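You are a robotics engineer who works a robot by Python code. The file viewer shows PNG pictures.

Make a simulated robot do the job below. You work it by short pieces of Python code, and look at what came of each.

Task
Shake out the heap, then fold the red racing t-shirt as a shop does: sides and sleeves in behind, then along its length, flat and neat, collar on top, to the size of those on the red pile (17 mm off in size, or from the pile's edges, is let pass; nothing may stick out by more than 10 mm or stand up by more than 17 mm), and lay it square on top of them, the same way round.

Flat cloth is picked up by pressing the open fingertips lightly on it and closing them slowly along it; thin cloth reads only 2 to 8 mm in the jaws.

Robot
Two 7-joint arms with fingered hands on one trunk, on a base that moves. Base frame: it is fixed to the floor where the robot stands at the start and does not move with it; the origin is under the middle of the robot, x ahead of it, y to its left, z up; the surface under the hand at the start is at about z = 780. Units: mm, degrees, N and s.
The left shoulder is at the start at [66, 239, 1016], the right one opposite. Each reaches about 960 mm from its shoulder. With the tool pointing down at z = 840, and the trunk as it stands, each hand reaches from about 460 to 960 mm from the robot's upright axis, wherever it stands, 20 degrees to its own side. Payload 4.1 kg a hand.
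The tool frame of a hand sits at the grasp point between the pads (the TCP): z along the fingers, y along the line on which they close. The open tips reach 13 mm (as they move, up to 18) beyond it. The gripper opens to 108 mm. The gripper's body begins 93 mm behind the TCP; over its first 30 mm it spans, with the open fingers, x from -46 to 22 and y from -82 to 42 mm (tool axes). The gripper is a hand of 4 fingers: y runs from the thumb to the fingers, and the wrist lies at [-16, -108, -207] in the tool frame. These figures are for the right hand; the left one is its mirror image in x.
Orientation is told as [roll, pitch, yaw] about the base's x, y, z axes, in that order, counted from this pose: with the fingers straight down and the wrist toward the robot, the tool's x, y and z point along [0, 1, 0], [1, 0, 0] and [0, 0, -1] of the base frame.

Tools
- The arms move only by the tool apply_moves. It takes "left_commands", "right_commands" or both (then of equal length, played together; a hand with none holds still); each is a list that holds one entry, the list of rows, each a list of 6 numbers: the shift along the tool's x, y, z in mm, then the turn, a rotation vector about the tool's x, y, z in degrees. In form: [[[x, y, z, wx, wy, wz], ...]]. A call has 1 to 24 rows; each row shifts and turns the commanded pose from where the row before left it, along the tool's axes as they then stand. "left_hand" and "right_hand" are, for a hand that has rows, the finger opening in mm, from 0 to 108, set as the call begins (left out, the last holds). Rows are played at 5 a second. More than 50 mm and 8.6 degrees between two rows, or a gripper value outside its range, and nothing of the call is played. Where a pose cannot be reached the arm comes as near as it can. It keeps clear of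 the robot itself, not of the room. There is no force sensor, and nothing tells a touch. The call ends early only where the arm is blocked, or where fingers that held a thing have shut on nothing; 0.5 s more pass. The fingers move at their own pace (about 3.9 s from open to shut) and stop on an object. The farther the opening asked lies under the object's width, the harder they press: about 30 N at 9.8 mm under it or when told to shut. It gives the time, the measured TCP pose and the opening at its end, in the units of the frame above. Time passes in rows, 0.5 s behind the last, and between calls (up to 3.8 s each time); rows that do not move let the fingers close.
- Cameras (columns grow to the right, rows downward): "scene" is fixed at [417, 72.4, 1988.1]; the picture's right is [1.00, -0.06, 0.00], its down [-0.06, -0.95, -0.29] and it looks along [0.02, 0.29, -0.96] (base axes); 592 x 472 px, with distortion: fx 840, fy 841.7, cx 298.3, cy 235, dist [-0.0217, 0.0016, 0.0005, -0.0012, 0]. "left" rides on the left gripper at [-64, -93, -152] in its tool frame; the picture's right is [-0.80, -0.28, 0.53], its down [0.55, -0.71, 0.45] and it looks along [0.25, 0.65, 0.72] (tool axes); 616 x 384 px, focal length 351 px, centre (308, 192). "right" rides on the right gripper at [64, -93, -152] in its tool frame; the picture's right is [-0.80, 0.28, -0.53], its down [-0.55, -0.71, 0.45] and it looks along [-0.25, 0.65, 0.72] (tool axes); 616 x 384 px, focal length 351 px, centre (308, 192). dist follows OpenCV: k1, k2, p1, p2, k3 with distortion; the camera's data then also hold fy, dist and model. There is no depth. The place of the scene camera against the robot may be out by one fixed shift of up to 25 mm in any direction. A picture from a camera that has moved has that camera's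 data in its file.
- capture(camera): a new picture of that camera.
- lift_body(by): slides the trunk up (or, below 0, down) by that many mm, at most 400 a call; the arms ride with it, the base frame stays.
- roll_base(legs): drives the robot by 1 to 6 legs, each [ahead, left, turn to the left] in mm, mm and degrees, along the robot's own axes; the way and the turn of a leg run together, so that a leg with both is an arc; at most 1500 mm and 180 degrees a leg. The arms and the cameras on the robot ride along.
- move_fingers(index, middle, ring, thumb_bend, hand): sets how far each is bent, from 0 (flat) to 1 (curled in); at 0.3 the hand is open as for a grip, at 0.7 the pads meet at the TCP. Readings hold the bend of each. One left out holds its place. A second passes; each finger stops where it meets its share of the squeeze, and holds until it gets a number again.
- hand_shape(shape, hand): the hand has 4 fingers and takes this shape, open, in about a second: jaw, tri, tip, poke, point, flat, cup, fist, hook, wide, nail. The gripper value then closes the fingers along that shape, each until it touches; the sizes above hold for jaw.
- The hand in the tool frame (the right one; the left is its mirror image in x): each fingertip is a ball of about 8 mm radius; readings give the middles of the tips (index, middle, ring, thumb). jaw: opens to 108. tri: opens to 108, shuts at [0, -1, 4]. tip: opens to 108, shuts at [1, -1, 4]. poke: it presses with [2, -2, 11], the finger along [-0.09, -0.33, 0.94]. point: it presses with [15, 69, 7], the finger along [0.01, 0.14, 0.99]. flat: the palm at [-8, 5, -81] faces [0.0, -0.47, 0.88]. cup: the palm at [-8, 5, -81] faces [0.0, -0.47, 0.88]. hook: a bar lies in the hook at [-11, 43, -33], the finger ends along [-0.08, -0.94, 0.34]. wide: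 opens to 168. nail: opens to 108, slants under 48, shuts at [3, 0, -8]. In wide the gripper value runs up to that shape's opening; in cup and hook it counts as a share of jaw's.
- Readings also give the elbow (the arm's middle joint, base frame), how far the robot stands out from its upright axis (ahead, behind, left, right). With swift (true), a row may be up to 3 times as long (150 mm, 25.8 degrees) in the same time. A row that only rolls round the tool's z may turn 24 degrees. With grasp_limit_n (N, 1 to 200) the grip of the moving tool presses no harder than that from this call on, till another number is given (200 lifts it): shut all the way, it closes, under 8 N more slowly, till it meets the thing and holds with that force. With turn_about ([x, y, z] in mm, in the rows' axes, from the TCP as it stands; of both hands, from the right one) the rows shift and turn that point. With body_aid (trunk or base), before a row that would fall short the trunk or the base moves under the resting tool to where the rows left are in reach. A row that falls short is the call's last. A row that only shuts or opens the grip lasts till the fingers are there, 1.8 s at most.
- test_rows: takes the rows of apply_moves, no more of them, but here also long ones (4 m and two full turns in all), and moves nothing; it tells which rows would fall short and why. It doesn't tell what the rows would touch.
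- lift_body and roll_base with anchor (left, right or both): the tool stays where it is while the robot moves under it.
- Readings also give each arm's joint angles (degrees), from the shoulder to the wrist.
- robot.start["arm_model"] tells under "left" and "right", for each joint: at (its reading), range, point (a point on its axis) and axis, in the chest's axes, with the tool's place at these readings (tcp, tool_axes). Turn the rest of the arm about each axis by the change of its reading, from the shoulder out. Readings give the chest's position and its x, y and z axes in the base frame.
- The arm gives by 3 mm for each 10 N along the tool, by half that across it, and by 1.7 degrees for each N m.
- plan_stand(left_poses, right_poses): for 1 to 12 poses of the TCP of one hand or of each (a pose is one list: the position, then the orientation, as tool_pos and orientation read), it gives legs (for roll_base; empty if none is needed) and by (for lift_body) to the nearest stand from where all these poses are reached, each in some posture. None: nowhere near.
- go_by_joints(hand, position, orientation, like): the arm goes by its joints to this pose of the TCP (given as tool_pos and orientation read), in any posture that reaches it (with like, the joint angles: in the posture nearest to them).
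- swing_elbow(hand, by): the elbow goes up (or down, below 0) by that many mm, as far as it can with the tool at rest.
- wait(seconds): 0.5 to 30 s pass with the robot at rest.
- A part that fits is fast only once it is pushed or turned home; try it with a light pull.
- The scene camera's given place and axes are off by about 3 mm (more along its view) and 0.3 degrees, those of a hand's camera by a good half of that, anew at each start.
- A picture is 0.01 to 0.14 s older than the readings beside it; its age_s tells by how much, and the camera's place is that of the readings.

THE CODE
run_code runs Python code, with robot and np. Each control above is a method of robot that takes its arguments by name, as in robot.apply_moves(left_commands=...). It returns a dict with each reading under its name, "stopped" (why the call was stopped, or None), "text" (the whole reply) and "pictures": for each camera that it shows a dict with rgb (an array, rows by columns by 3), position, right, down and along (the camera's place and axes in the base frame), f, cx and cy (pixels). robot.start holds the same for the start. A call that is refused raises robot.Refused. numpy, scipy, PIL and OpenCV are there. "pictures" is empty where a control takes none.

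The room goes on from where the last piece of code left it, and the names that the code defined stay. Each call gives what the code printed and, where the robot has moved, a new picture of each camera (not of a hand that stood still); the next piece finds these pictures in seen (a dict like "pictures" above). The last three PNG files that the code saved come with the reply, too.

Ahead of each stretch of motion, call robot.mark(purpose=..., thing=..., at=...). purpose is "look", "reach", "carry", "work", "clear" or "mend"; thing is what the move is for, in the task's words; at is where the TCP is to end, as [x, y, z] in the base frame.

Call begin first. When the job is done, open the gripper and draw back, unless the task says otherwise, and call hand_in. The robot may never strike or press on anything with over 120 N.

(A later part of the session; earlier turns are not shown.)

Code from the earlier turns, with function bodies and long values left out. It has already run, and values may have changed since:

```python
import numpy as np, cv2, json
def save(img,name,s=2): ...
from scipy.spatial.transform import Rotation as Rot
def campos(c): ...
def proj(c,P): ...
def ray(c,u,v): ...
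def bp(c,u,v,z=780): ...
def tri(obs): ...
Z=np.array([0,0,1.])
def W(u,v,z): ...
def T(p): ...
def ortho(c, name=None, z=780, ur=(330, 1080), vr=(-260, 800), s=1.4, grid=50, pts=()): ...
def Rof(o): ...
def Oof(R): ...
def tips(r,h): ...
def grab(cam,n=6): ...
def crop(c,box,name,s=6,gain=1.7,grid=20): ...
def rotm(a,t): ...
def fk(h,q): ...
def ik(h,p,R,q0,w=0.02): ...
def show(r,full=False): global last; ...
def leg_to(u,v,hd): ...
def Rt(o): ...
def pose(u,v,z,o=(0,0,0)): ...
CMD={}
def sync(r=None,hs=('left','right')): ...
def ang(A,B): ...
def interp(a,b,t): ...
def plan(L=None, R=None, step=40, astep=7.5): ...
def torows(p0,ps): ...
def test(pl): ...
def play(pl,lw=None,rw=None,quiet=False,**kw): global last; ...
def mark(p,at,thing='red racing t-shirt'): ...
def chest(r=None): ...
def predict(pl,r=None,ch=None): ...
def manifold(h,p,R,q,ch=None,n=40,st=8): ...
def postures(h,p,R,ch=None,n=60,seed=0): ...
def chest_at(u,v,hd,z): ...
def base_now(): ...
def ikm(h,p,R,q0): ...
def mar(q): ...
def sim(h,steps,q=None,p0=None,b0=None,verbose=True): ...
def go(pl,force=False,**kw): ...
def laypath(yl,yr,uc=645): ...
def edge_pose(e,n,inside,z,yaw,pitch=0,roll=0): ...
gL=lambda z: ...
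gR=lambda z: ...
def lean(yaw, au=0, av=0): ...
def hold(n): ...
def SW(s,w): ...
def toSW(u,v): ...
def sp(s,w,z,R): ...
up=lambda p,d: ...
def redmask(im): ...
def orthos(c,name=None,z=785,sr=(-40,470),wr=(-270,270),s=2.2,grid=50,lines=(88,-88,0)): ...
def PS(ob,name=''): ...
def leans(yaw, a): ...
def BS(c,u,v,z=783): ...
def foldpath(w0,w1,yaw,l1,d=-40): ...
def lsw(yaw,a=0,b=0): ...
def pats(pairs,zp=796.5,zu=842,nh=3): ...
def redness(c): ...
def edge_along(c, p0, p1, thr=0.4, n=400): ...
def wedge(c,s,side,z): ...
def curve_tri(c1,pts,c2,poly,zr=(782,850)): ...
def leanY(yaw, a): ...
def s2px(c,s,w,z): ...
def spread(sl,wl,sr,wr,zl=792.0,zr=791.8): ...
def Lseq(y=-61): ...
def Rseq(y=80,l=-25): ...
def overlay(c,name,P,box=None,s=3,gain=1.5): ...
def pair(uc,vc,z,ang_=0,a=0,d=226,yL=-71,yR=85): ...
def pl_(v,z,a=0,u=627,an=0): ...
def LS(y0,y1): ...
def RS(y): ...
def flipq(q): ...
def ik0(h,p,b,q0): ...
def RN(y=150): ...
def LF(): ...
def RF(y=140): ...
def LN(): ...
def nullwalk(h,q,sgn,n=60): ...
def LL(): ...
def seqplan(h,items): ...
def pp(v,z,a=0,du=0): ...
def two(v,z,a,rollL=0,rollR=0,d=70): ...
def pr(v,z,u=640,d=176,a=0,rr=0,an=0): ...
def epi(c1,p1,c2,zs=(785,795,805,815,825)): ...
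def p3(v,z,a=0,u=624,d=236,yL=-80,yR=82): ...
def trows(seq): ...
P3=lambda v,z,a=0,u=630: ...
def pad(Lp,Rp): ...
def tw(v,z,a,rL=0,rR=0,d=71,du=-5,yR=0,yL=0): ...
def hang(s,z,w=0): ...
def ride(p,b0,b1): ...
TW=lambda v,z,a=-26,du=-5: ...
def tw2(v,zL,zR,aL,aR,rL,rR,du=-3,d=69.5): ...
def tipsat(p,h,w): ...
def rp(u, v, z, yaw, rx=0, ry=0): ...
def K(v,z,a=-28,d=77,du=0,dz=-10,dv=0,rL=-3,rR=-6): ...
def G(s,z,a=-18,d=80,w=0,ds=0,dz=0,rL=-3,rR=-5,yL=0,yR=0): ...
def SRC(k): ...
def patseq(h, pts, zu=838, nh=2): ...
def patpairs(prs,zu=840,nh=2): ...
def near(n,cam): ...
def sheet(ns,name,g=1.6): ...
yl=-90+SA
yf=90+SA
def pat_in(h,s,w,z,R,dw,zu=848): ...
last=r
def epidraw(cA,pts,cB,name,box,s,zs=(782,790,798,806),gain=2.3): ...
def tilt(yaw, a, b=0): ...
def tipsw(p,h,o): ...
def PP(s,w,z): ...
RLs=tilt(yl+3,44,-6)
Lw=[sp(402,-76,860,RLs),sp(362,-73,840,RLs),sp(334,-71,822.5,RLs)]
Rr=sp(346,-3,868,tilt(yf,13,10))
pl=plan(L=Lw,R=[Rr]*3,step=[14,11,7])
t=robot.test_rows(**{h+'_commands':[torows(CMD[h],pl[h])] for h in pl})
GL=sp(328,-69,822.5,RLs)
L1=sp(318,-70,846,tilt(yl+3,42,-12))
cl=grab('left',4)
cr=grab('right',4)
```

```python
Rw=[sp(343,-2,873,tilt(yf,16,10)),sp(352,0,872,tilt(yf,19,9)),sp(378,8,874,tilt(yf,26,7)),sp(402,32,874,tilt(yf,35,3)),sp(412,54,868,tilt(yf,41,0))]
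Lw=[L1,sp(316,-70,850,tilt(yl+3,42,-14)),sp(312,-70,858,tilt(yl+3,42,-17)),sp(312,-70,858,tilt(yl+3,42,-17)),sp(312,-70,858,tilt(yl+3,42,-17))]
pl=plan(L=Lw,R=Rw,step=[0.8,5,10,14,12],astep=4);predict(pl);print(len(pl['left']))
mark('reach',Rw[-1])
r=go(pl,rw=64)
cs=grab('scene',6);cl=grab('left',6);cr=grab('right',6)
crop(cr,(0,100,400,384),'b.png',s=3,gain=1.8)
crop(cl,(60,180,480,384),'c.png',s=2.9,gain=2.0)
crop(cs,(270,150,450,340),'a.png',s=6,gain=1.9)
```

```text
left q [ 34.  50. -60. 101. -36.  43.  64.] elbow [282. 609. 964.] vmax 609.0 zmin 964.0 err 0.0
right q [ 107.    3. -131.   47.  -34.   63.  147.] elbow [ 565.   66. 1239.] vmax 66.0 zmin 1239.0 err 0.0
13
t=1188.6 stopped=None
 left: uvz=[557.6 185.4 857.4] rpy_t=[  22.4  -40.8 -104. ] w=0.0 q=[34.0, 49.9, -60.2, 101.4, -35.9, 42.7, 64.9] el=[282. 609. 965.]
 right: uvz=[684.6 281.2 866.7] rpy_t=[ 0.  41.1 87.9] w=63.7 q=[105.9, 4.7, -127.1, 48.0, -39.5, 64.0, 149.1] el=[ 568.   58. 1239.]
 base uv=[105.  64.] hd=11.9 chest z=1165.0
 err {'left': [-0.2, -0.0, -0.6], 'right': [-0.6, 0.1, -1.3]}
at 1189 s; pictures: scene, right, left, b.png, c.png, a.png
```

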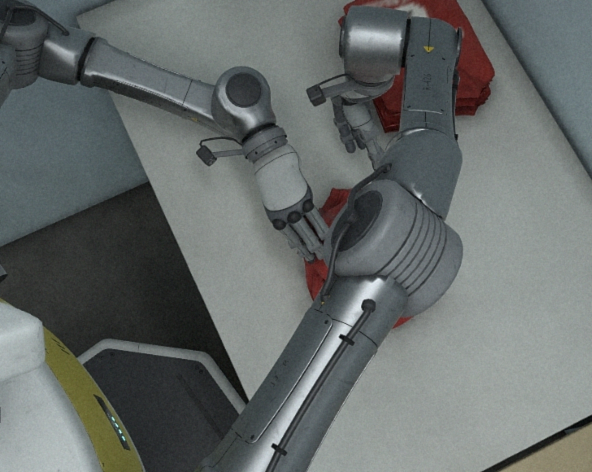

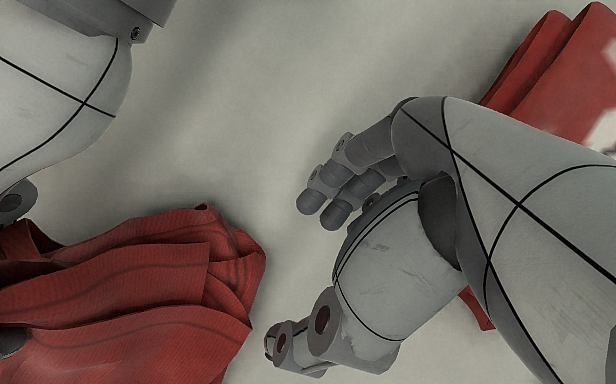

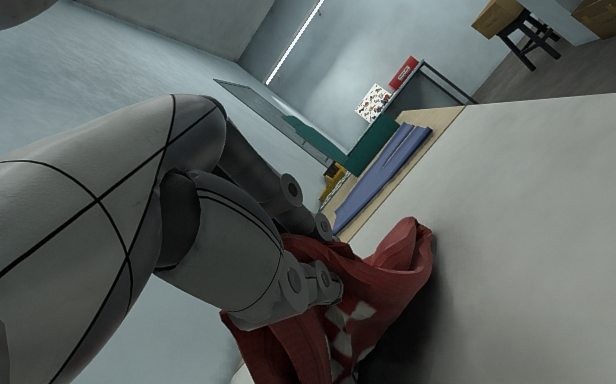

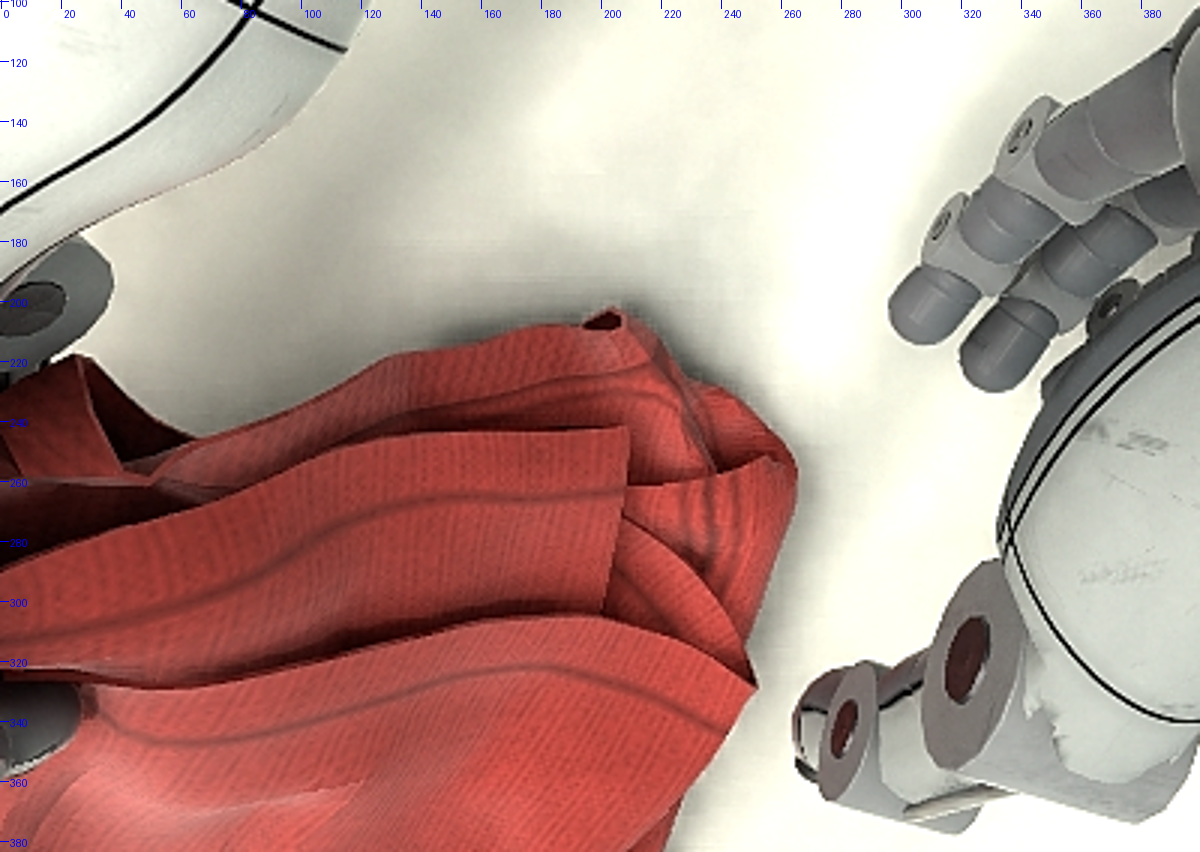

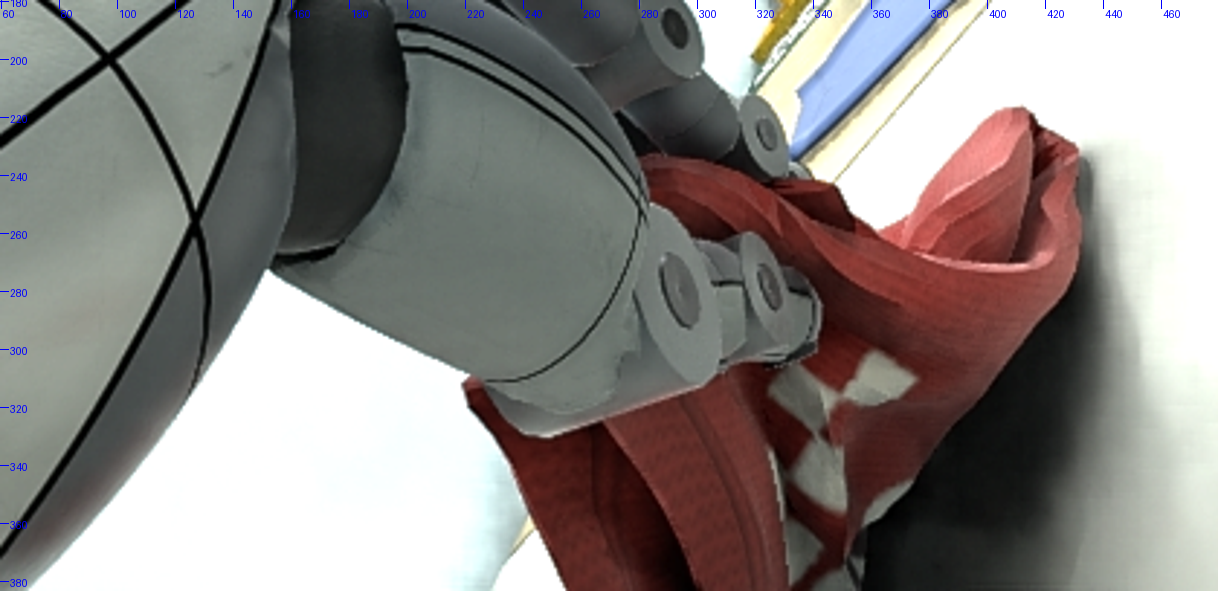

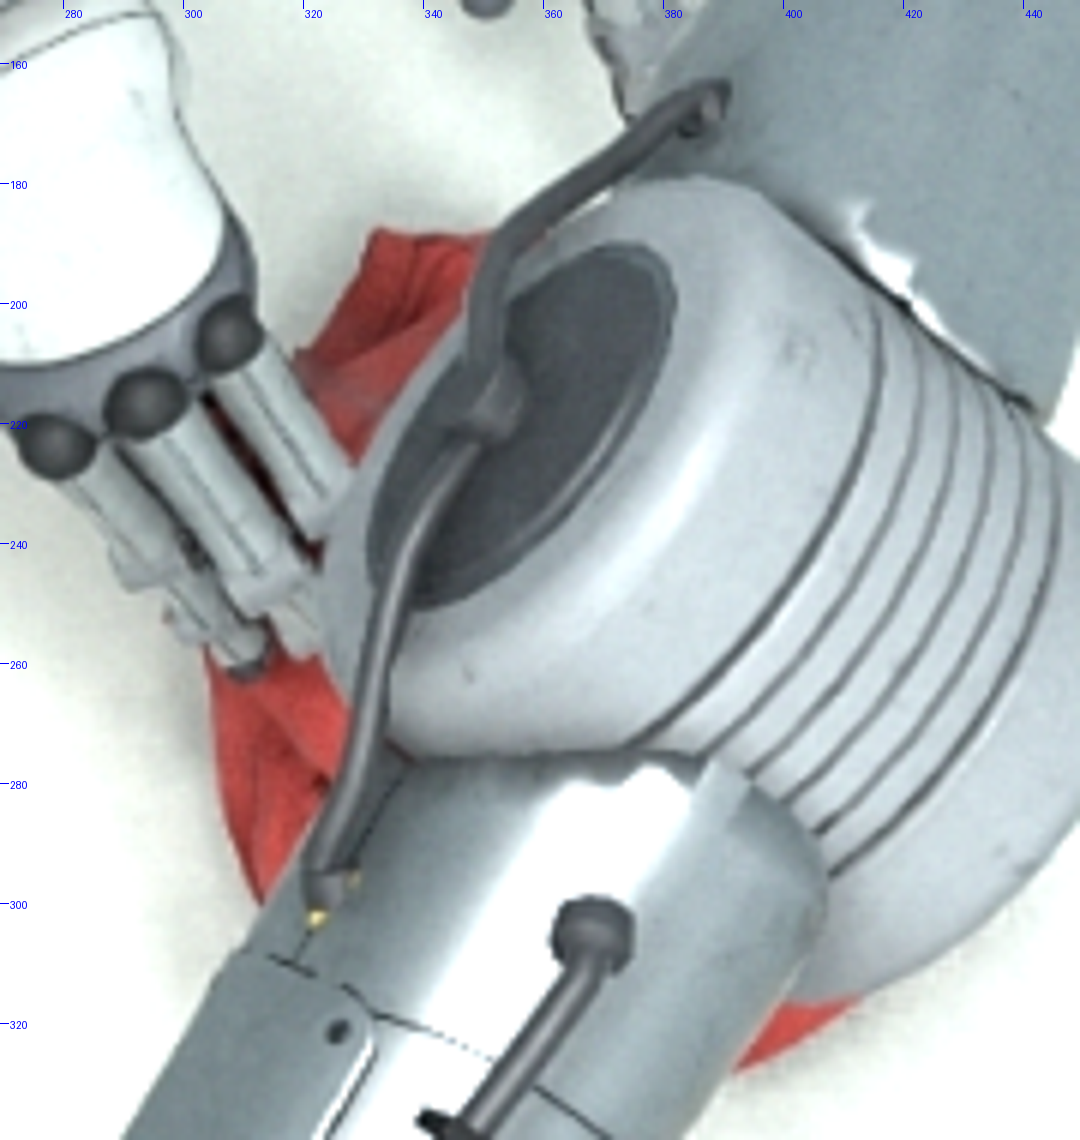

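```python
crA=cr;clA=cl
pts=dict(tip=(205,202),bandBase=(219,213),seam=(229,227),shoulder=(264,256),backHemFar=(209,242),frontFar=(251,329),hemIn=(200,304),midBand=(130,217),nearBand=(26,218))
for k,p in pts.items(): print(k,[BS(cr,*p,z).tolist() for z in (785,800,815,830,860)])
print(toSW(*T(cr['position'])[:2]),cr['position'][2])
PS([(cr,26,218),(cs,319,208)],'near band')
PS([(cr,130,217),(cs,332,187.5)],'mid band?')
for p in [(130,217),(165,212),(110,228)]: print(p);epi(cr,p,cs,zs=(800,820,840,860))
```

```text
tip [[399.0, -3.0], [402.0, -4.0], [404.0, -4.0], [407.0, -4.0], [412.0, -5.0]]
bandBase [[398.0, 9.0], [400.0, 8.0], [403.0, 7.0], [405.0, 6.0], [411.0, 3.0]]
seam [[393.0, 21.0], [396.0, 19.0], [399.0, 17.0], [401.0, 15.0], [407.0, 12.0]]
shoulder [[388.0, 55.0], [391.0, 51.0], [394.0, 48.0], [397.0, 44.0], [404.0, 36.0]]
backHemFar [[376.0, 15.0], [380.0, 14.0], [384.0, 12.0], [388.0, 11.0], [395.0, 8.0]]
frontFar [[335.0, 79.0], [341.0, 74.0], [347.0, 69.0], [354.0, 63.0], [366.0, 53.0]]
hemIn [[333.0, 35.0], [340.0, 33.0], [346.0, 30.0], [352.0, 27.0], [365.0, 22.0]]
midBand [[363.0, -39.0], [368.0, -37.0], [373.0, -36.0], [377.0, -34.0], [386.0, -31.0]]
nearBand [[329.0, -91.0], [336.0, -86.0], [343.0, -81.0], [349.0, -77.0], [362.0, -68.0]]
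[441.6799617  -11.13194325] 1042.7
near band [365.4 -51.3] [578.3 238.2 881.1] [[15.1, 24.4], [-8.0, -1.3]]
mid band? [386.1 -20.4] [609.9 257.8 873.9] [[12.7, 18.2], [-7.0, -0.1]]
(130, 217)
   [592. 240. 800.] [318. 219.]
   [595. 246. 820.] [318. 211.]
   [597. 252. 840.] [318. 202.]
   [600. 258. 860.] [318. 193.]
(165, 212)
   [609. 254. 800.] [324. 207.]
   [610. 259. 820.] [324. 199.]
   [611. 264. 840.] [323. 192.]
   [612. 269. 860.] [323. 184.]
(110, 228)
   [586. 228. 800.] [318. 228.]
   [589. 235. 820.] [318. 219.]
   [592. 242. 840.] [318. 210.]
   [595. 249. 860.] [318. 200.]
at 1189 s; pictures: none, as the robot has not moved
```

```python
cs=grab('scene',12)
PS([(cr,205,202),(cs,332.5,187.5)],'far tip')
PS([(cr,219,213),(cs,343,189)],'band base')
PS([(cr,130,217),(cs,319,208)],'mid band')
crop(cs,(305,175,365,235),'a.png',s=16,gain=2.0,grid=10)
crop(cr,(100,180,300,360),'b.png',s=6,gain=1.9,grid=20)
```

```text
far tip [402.6  -1.4] [629.4 273.7 810.7] [[2.6, 3.1], [-1.7, 0.2]]
band base [398.7  12.8] [643.5 269.2 797. ] [[4.4, 4.7], [-2.8, 0.6]]
mid band [375.8 -33.7] [596.2 248.  826.8] [[0.7, 1.0], [-0.4, -0.0]]
at 1189 s; pictures: a.png, b.png
```

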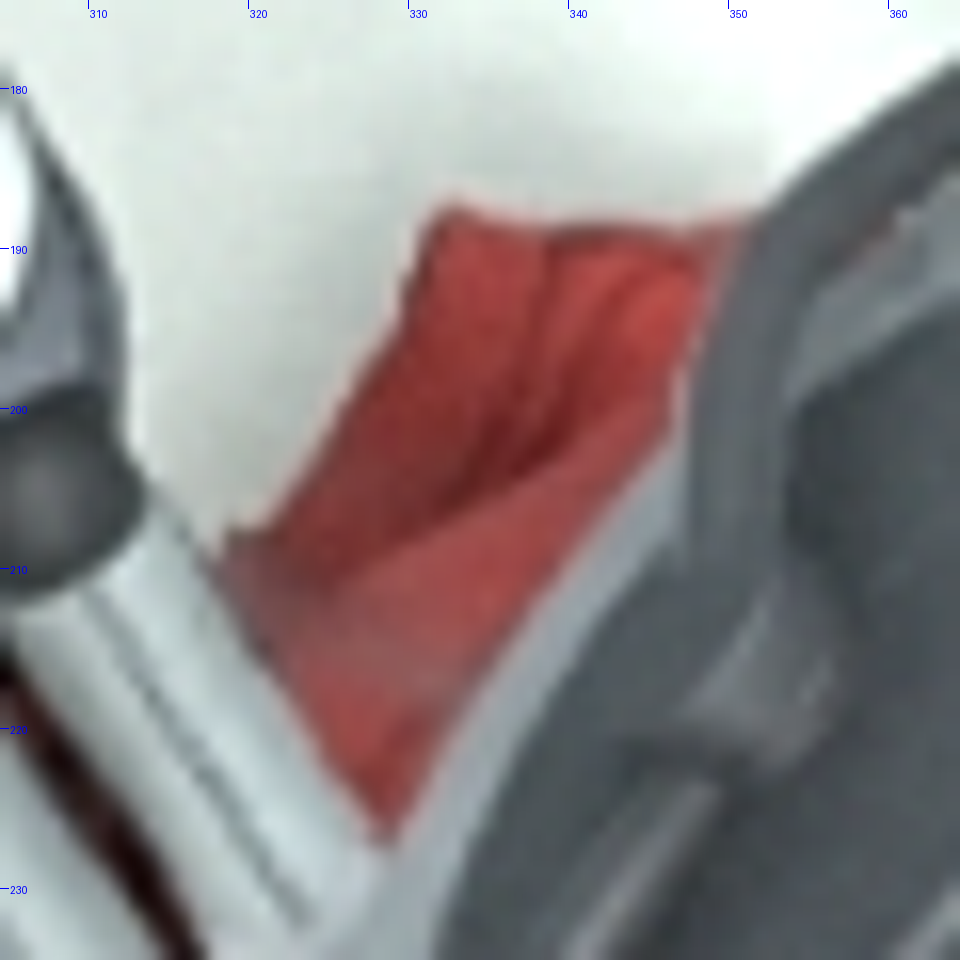

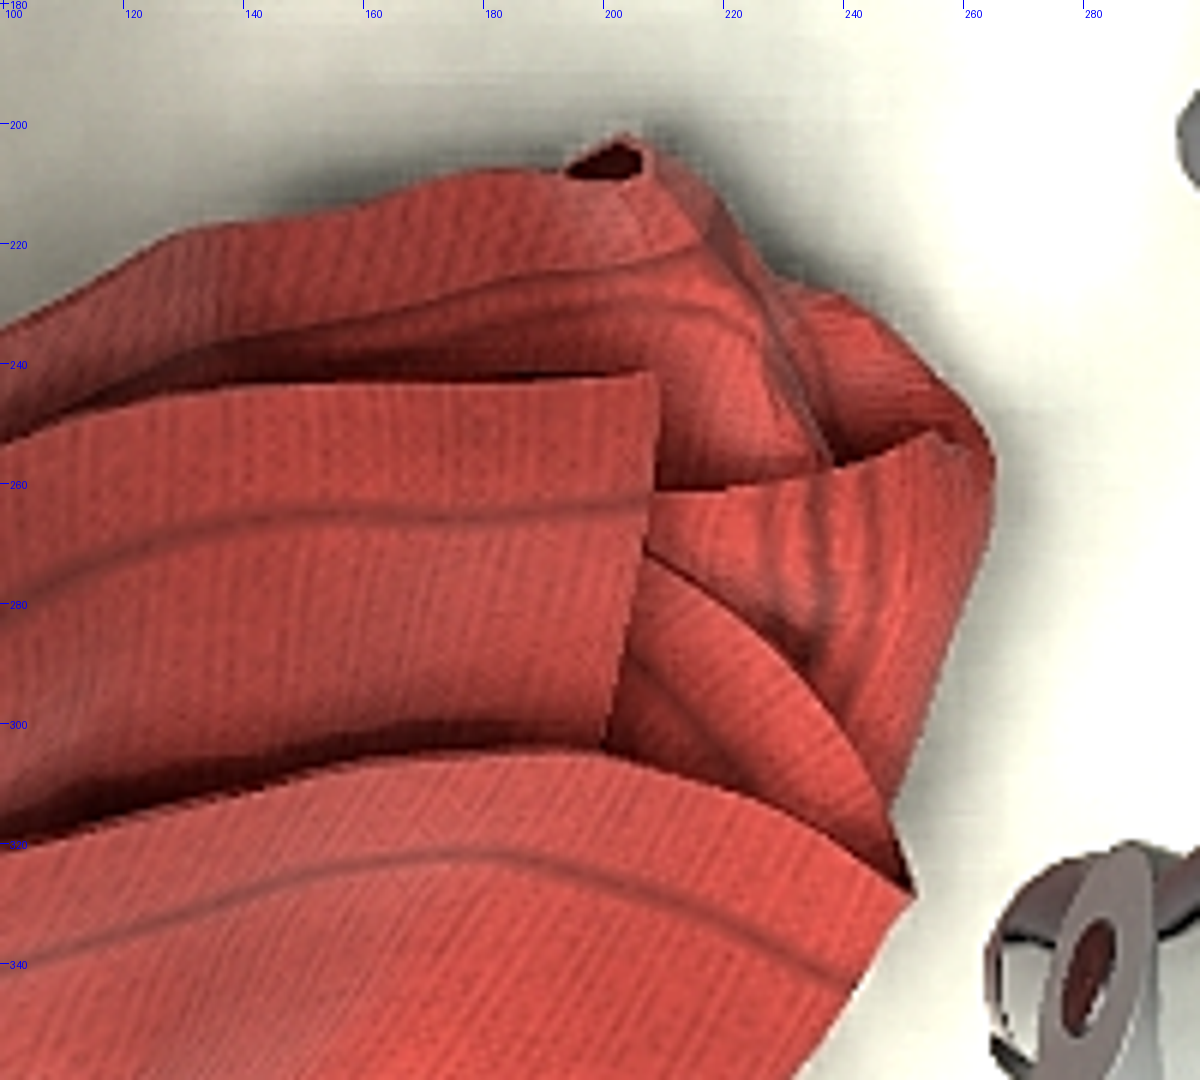

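```python
L2=sp(290,-48,900,tilt(yl+3,40,-20))
pl=plan(L=[L2],step=9);predict(pl)
mark('work',L2)
r=go(pl)
cs=grab('scene',8);cl=grab('left',6);cr=grab('right',6)
crop(cr,(0,100,400,384),'b.png',s=3,gain=1.8)
crop(cl,(160,180,520,384),'c.png',s=3.3,gain=2.0)
crop(cs,(270,150,450,340),'a.png',s=6,gain=1.9)
```

```text
left q [ 40.  49. -61. 103. -38.  38.  70.] elbow [315. 607. 986.] vmax 609.0 zmin 967.0 err 0.0
t=1191.2 stopped=None
 left: uvz=[578.7 163.  899.6] rpy_t=[  25.5  -38.4 -105.1] w=0.0 q=[40.2, 49.7, -61.2, 104.2, -38.2, 37.5, 70.3] el=[313. 607. 987.]
 right: uvz=[685.4 281.4 867.1] rpy_t=[-0.1 41.  87.9] w=63.7 q=[105.9, 4.7, -127.1, 47.8, -39.4, 64.0, 149.0] el=[ 568.   58. 1239.]
 base uv=[105.  64.] hd=11.9 chest z=1165.0
 err {'left': [-0.3, 0.3, -0.4]}
at 1192 s; pictures: scene, left, b.png, c.png, a.png
```

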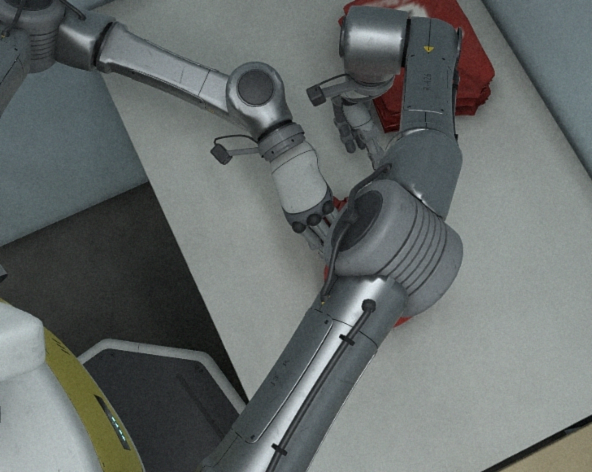

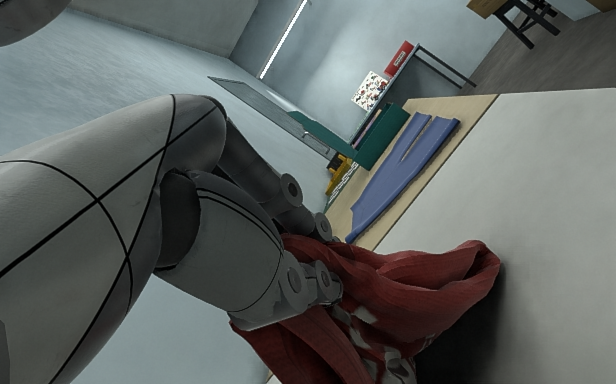

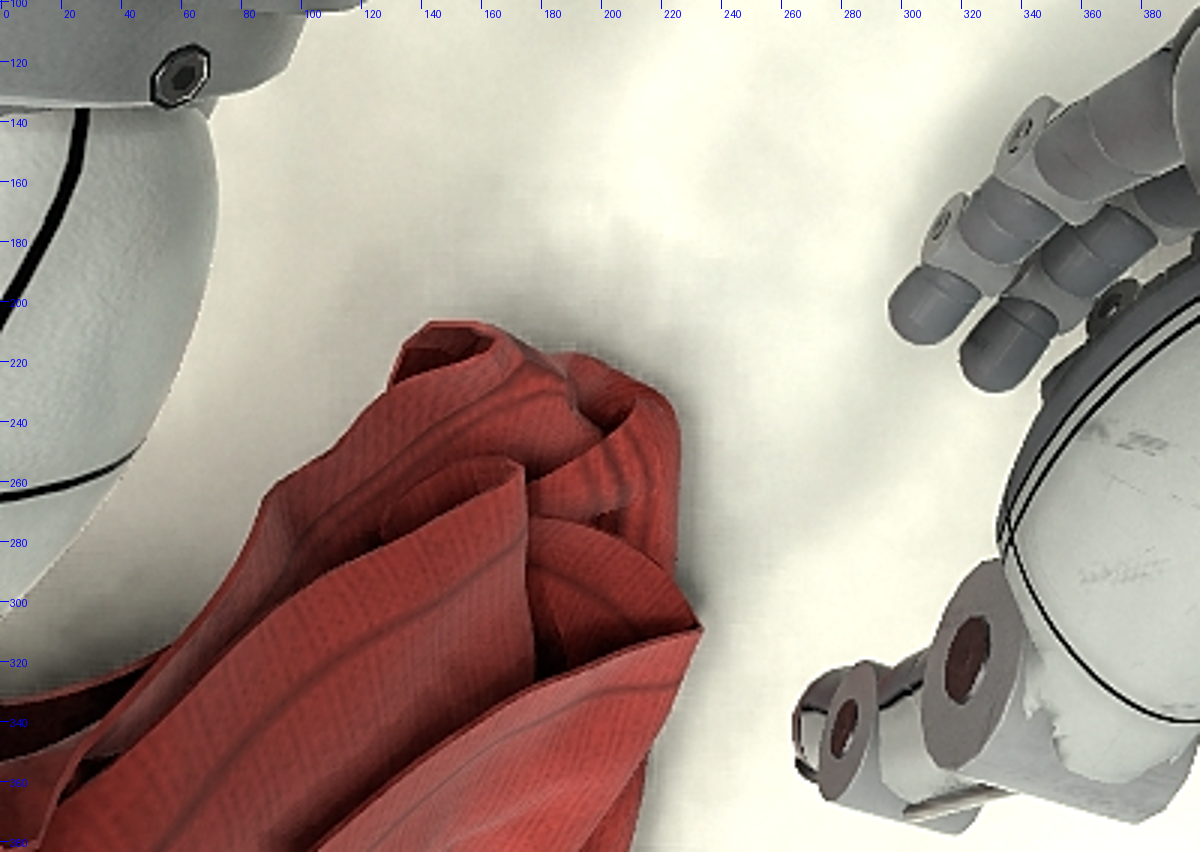

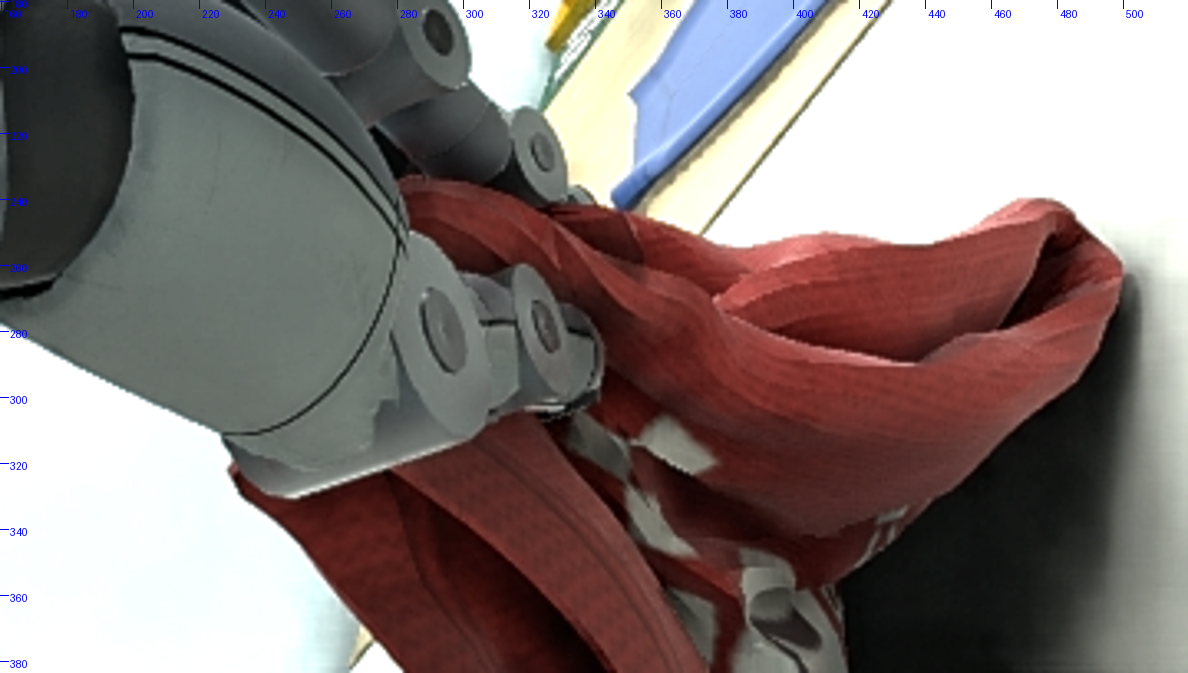

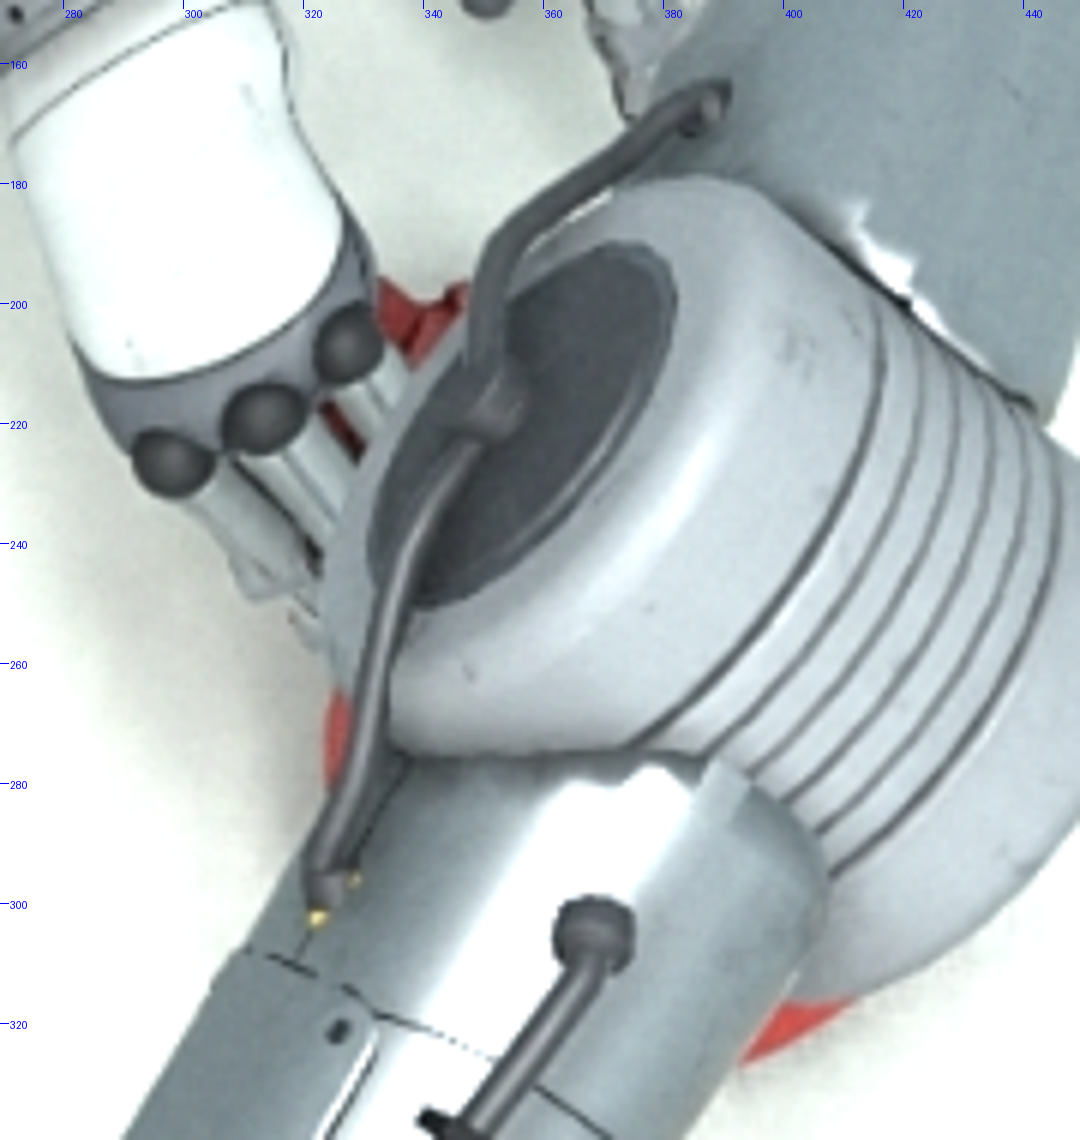

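```python
crA=cr
pts=dict(tip=(158,209),tipFront=(135,215),seam=(190,218),shoulder=(221,233),flapEdge=(211,232),backHemFar=(171,253),frontFar=(233,309),hemIn=(178,326),midBand=(89,264),sideEdge=(226,280))
for k,p in pts.items(): print(k,[BS(cr,*p,z).tolist() for z in (785,800,815,830,860)])
for p in [(190,218),(211,232),(175,215)]: print(p);epi(cr,p,cs,zs=(790,805,820,835))
crop(cs,(320,185,360,220),'a.png',s=22,gain=2.2,grid=5)
```

```text
tip [[378.0, -27.0], [382.0, -26.0], [385.0, -25.0], [389.0, -24.0], [396.0, -22.0]]
tipFront [[366.0, -37.0], [371.0, -35.0], [375.0, -34.0], [379.0, -32.0], [388.0, -29.0]]
seam [[384.0, -5.0], [387.0, -6.0], [391.0, -6.0], [394.0, -6.0], [401.0, -7.0]]
shoulder [[386.0, 19.0], [389.0, 17.0], [393.0, 15.0], [396.0, 14.0], [402.0, 10.0]]
flapEdge [[383.0, 12.0], [386.0, 11.0], [390.0, 10.0], [393.0, 8.0], [400.0, 6.0]]
backHemFar [[356.0, -3.0], [361.0, -3.0], [366.0, -4.0], [371.0, -4.0], [381.0, -5.0]]
frontFar [[342.0, 58.0], [348.0, 54.0], [353.0, 50.0], [359.0, 46.0], [371.0, 38.0]]
hemIn [[312.0, 31.0], [319.0, 29.0], [327.0, 26.0], [334.0, 24.0], [350.0, 19.0]]
midBand [[322.0, -43.0], [329.0, -42.0], [336.0, -40.0], [343.0, -38.0], [357.0, -34.0]]
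sideEdge [[358.0, 41.0], [363.0, 38.0], [368.0, 35.0], [373.0, 32.0], [383.0, 26.0]]
(190, 218)
   [625. 256. 790.] [333. 203.]
   [625. 260. 805.] [332. 198.]
   [624. 263. 820.] [331. 193.]
   [624. 266. 835.] [330. 188.]
(211, 232)
   [642. 255. 790.] [343. 200.]
   [641. 258. 805.] [342. 195.]
   [640. 262. 820.] [341. 190.]
   [638. 265. 835.] [339. 184.]
(175, 215)
   [615. 253. 790.] [328. 208.]
   [616. 257. 805.] [327. 202.]
   [616. 260. 820.] [327. 197.]
   [616. 264. 835.] [326. 191.]
at 1192 s; pictures: a.png
```

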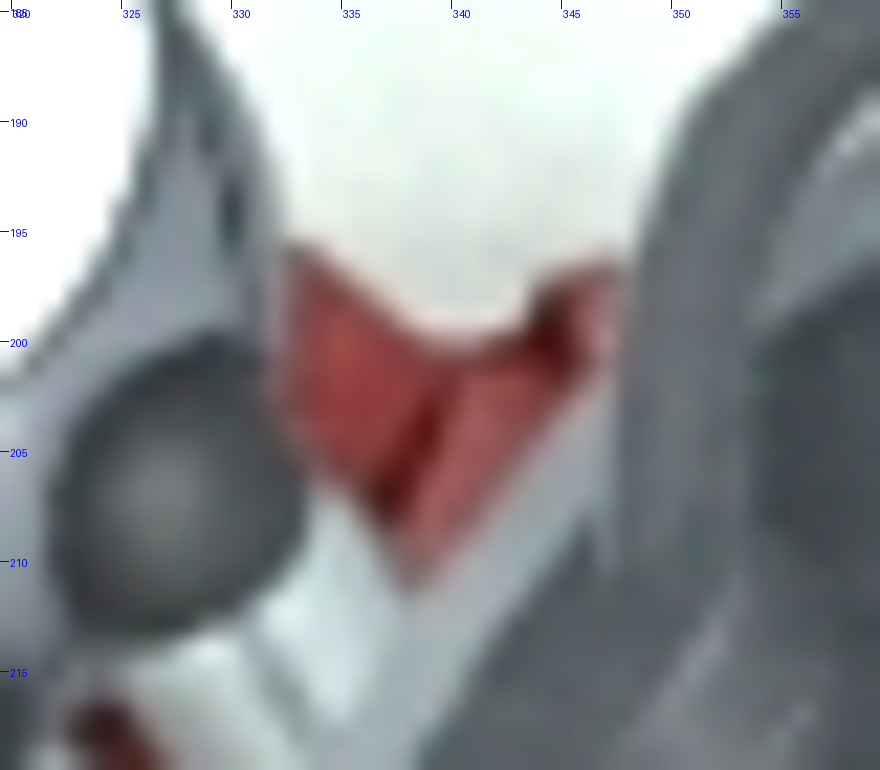

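```python
R1=sp(412,42,848,tilt(yf+12,42,16))
print(tipsw(R1,'right',64))
pl=plan(R=[R1],step=10,astep=5);predict(pl)
mark('reach',R1)
r=go(pl)
cr=grab('right',8);crB=cr;cs=grab('scene',6)
crop(cr,(60,130,330,384),'b.png',s=4.4,gain=1.9)
crop(crA,(40,160,310,384),'a.png',s=4.4,gain=1.9)
```

```text
[[436.0, 20.0, 823.7], [441.0, 38.0, 818.3], [447.0, 55.0, 816.4], [382.0, 59.0, 869.1]]
right q [  95.   -1. -125.   28.  -32.   81.  126.] elbow [ 565.   71. 1160.] vmax 71.0 zmin 1160.0 err 0.0
t=1193.3 stopped=None
 left: uvz=[578.7 162.5 899.5] rpy_t=[  25.6  -38.  -105.2] w=0.0 q=[40.5, 49.8, -61.5, 104.3, -38.6, 37.3, 70.6] el=[314. 608. 989.]
 right: uvz=[673.7 282.2 847.2] rpy_t=[ 19.4  36.9 112.4] w=63.7 q=[96.2, 0.4, -124.0, 31.2, -33.3, 79.3, 126.8] el=[ 566.   67. 1169.]
 base uv=[105.  64.] hd=11.9 chest z=1165.1
 err {'right': [0.5, 0.7, -0.8]}
at 1194 s; pictures: scene, right, b.png, a.png
```

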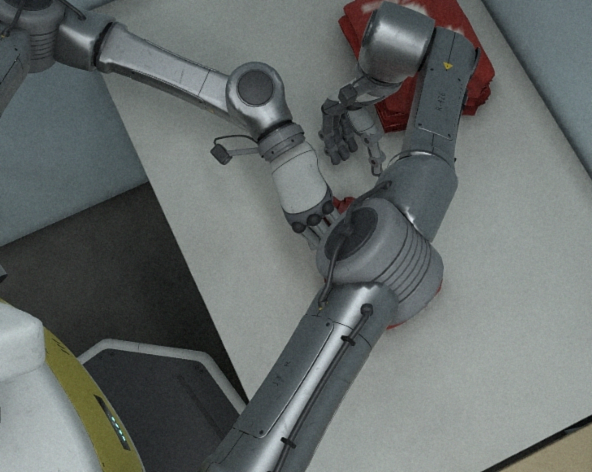

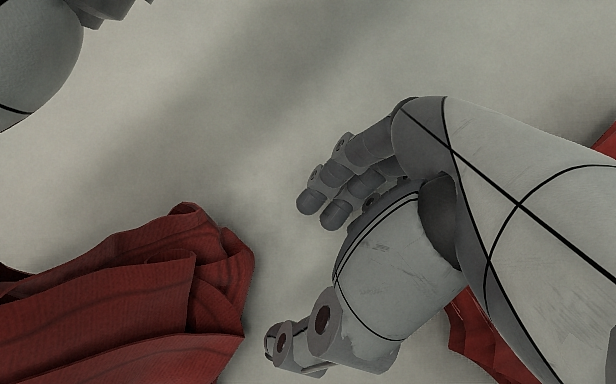

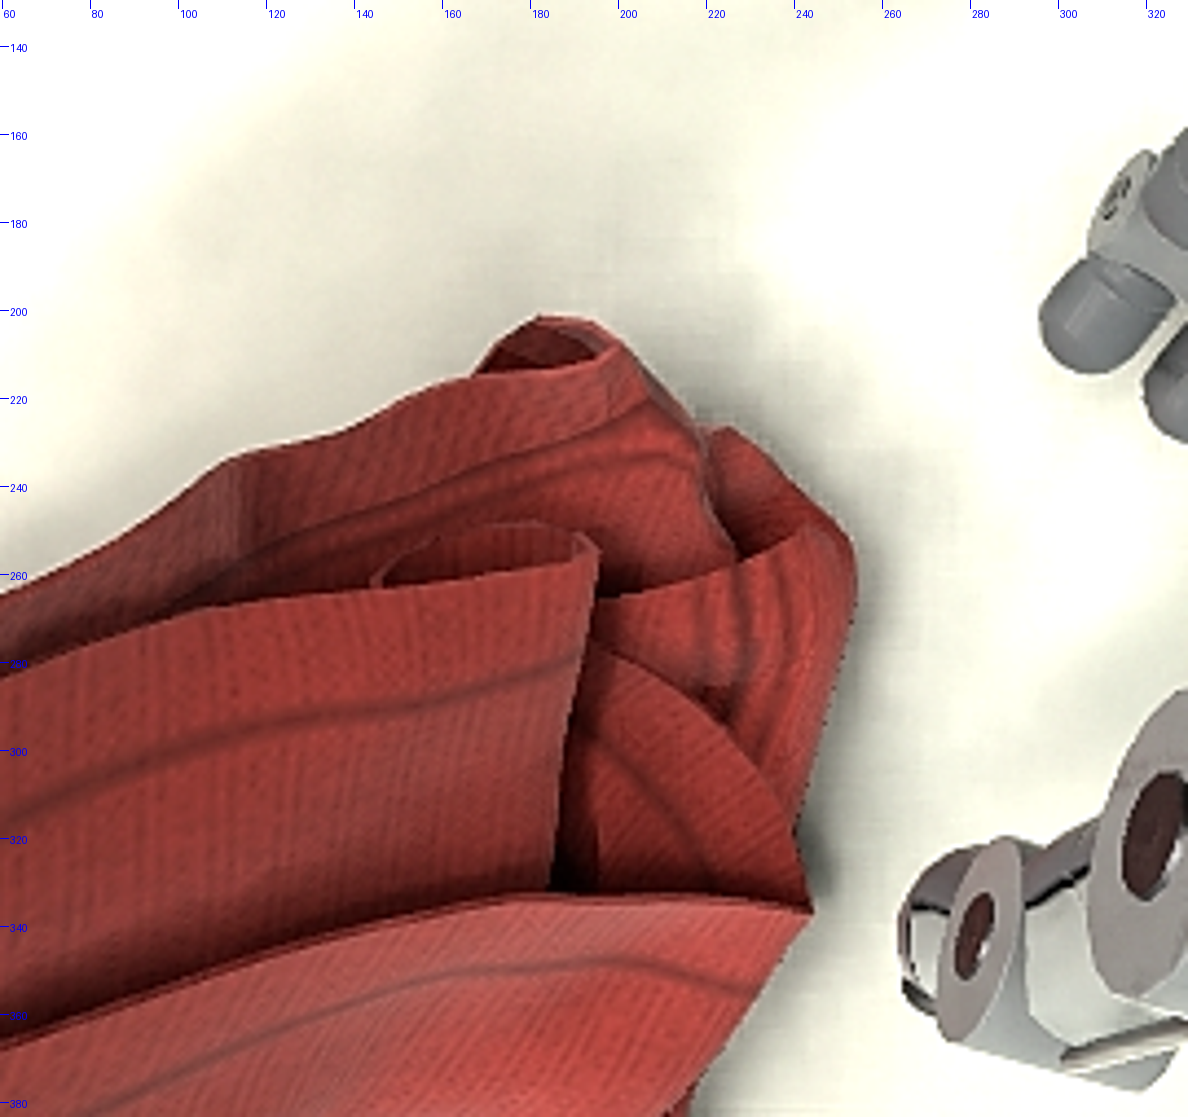

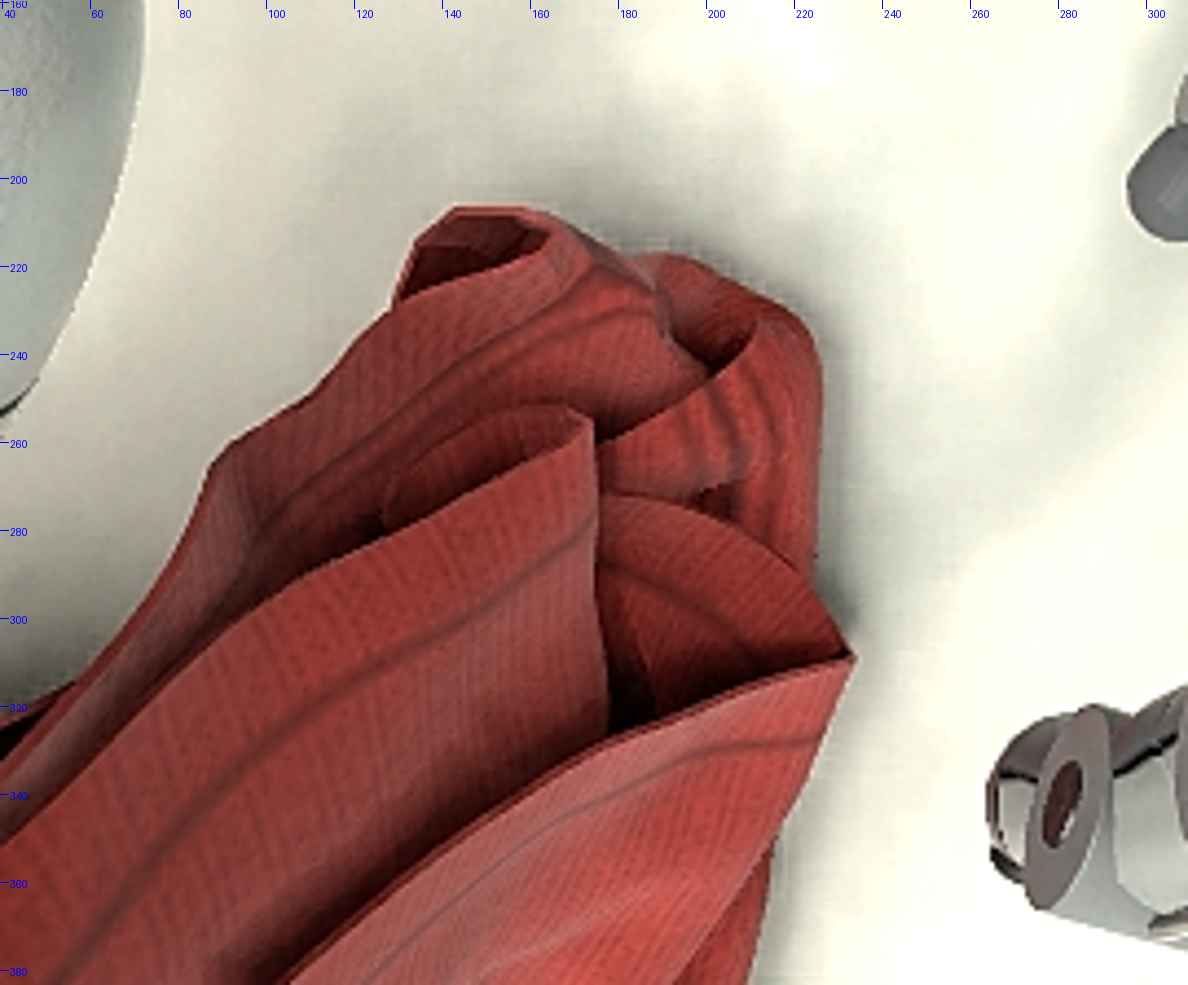

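```python
print(toSW(*T(crA['position'])[:2]),crA['position'][2],toSW(*T(crB['position'])[:2]),crB['position'][2])
for k,(a_,b_) in dict(frontBandKink=((142.5,206.5),(182,201.5)),tip=((163,213),(197,209)),bandBase=((175,220),(206,221)),notch=((191,235),(219,245)),seamCross=((200,244),(227,257)),flapTop=((211,232),(242.5,249)),bulge=((192,217),(225,226)),corner=((224,237),(253,254)),backHemFar=((174,256),(195.5,256)),flapKink=((127,272),(146,258)),frontFar=((233.5,309),(244,336.5)),midBand=((89,264),(112,233)),pit=((203,273),(220,289)),stitch=((225,327),(231,356))).items():
    PS([(crA,*a_),(crB,*b_)],k)
```

```text
[441.6799617  -11.13194325] 1042.7 [430.60452242  22.18989111] 1034.4
frontBandKink [384.7 -32.1] [598.2 256.8 825.8] [[0.0, -0.0], [-0.1, 0.0]]
tip [390.5 -20.1] [610.3 262.2 837.8] [[0.0, -0.0], [-0.0, 0.0]]
bandBase [388.5 -12.8] [617.5 260.  831.2] [[-0.4, 0.4], [0.5, -0.3]]
notch [380.3   0.4] [630.5 251.3 811.5] [[-0.7, 0.7], [0.8, -0.5]]
seamCross [377.1   8.9] [638.9 247.8 805.9] [[-0.2, 0.3], [0.3, -0.2]]
flapTop [385.3  11.6] [641.8 255.9 794.5] [[0.1, -0.0], [-0.1, 0.0]]
bulge [391.2  -5.4] [625.  262.4 813.5] [[-0.4, 0.4], [0.5, -0.3]]
corner [390.6  19.1] [649.5 260.9 810. ] [[0.3, -0.2], [-0.4, 0.2]]
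backHemFar [371.8  -1.9] [627.9 242.9 835.7] [[-0.2, 0.2], [0.2, -0.1]]
flapKink [355.7 -17.9] [611.3 227.3 846.2] [[-0.3, 0.3], [0.4, -0.2]]
frontFar [351.3  52.3] [681.4 220.5 808.8] [[0.1, -0.1], [-0.1, 0.1]]
midBand [360.3 -33.1] [596.4 232.4 867.3] [[0.2, -0.1], [-0.2, 0.1]]
pit [362.1  20.7] [650.2 232.4 810.4] [[-0.9, 1.1], [1.2, -0.8]]
stitch [334.9  56.3] [684.8 204.  802.5] [[0.1, 0.0], [-0.0, 0.1]]
at 1194 s; pictures: none, as the robot has not moved
```

```python
def Rloc(dy,a,b): return Rot.from_rotvec(np.radians(dy)*Z).as_matrix()@tilt(yf,a,b)
def spheres(p,h,o):
    # crude hand model in the right hand's tool frame: (x,y,z,r)
    S_=[]
    for x,xk in ((9,10),(-10,-12),(-28,-34)):
        yt=8+o/2;yp=42+o*0.25
        for t in (0,.33,.66,1): S_.append((x,yt+(yp-yt)*t,4-48*t,10))
        for t in (.33,.66,1): S_.append((x+(xk-x)*t,yp+(24-yp)*t,-44-56*t,13))
    yt=-9-o/2
    for t in (0,.33,.66,1): S_.append((-3*t,yt+(-52-o*.12-yt)*t,3-70*t,10+8*t))
    for c in ((-2,-55,-100,26),(-25,-50,-108,26),(-2,0,-115,26),(-26,5,-115,26),(-2,-30,-130,28),(-26,-30,-130,28),(-14,-65,-160,40),(-16,-108,-207,55),(64,-93,-152,24),(40,-100,-175,14)): S_.append(c)
    S_=np.array(S_,float)
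    if h=='left': S_[:,0]*=-1
    return p[0]+S_[:,:3]@p[1].T,S_[:,3]
def gap(pL,pR,oL,oR):
    A,ra=spheres(pL,'left',oL);B,rb=spheres(pR,'right',oR)
    D=np.linalg.norm(A[:,None]-B[None],axis=2)-ra[:,None]-rb[None];i,j=np.unravel_index(D.argmin(),D.shape);return round(float(D.min())),int(i),int(j)
print('now',gap(CMD['left'],CMD['right'],0,64))
def atfinger(s,w,R,o,zl=790):
    p=sp(s,w,820,R);t=tipsw(p,'right',o);low=min(x[2] for x in t[:3])
    return sp(s+(s-t[1][0]),w+(w-t[1][1]),820+zl-low,R)
for dy,a_,b_ in [(28,46,20),(28,46,28),(20,46,24),(20,44,30),(12,46,20)]:
    R=Rloc(dy,a_,b_);P=[atfinger(412,-10,R,64),atfinger(382,5,R,64),atfinger(351,20,R,64)]
    print(dy,a_,b_,[gap(CMD['left'],p,0,64) for p in P],tipsw(P[-1],'right',64),toSW(*T(P[-1][0])[:2]).round(0),P[-1][0][2].round(0))
    q,res=sim('right',[(p,None) for p in P],verbose=False);print('   ',q.round(0),np.round(res,0).tolist())
```

```text
now (47, 31, 33)
28 46 20 [(-2, 31, 33), (7, 30, 33), (22, 28, 33)] [[343.0, 5.0, 800.4], [351.0, 20.0, 793.5], [362.0, 34.0, 790.0], [310.0, 58.0, 850.7]] [330.  33.] 827.0
    [  98.    4. -127.   45.  -40.   79.  116.] [[0.0, 92.0, 18.0], [0.0, 68.0, 20.0], [0.0, 43.0, 20.0]]
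28 46 28 [(20, 31, 33), (33, 30, 33), (47, 30, 33)] [[343.0, 6.0, 805.3], [351.0, 20.0, 796.0], [362.0, 34.0, 790.0], [314.0, 65.0, 850.7]] [332.  37.] 829.0
    [  95.   -3. -142.   29.  -24.   91.  106.] [[7.0, 111.0, 0.0], [0.0, 94.0, 3.0], [0.0, 72.0, 5.0]]
20 46 24 [(12, 31, 33), (23, 30, 33), (39, 28, 33)] [[345.0, 4.0, 802.9], [351.0, 20.0, 794.8], [360.0, 36.0, 790.0], [306.0, 56.0, 850.8]] [329.  32.] 828.0
    [  94.    3. -128.   37.  -36.   86.  118.] [[0.0, 95.0, 15.0], [0.0, 68.0, 19.0], [0.0, 43.0, 19.0]]
20 44 30 [(33, 31, 33), (45, 30, 33), (60, 26, 27)] [[345.0, 5.0, 806.4], [351.0, 20.0, 796.5], [360.0, 35.0, 790.0], [306.0, 61.0, 848.7]] [329.  35.] 828.0
    [  92.   -2. -143.   27.  -19.   93.  110.] [[8.0, 98.0, 0.0], [0.0, 83.0, 1.0], [0.0, 59.0, 4.0]]
12 46 20 [(2, 31, 33), (12, 30, 33), (27, 28, 33)] [[347.0, 3.0, 800.4], [351.0, 20.0, 793.5], [358.0, 37.0, 790.0], [301.0, 46.0, 850.7]] [327.  27.] 827.0
    [  96.    7. -127.   45.  -37.   79.  128.] [[0.0, 75.0, 20.0], [0.0, 50.0, 21.0], [0.0, 26.0, 20.0]]
at 1194 s; pictures: none, as the robot has not moved
```

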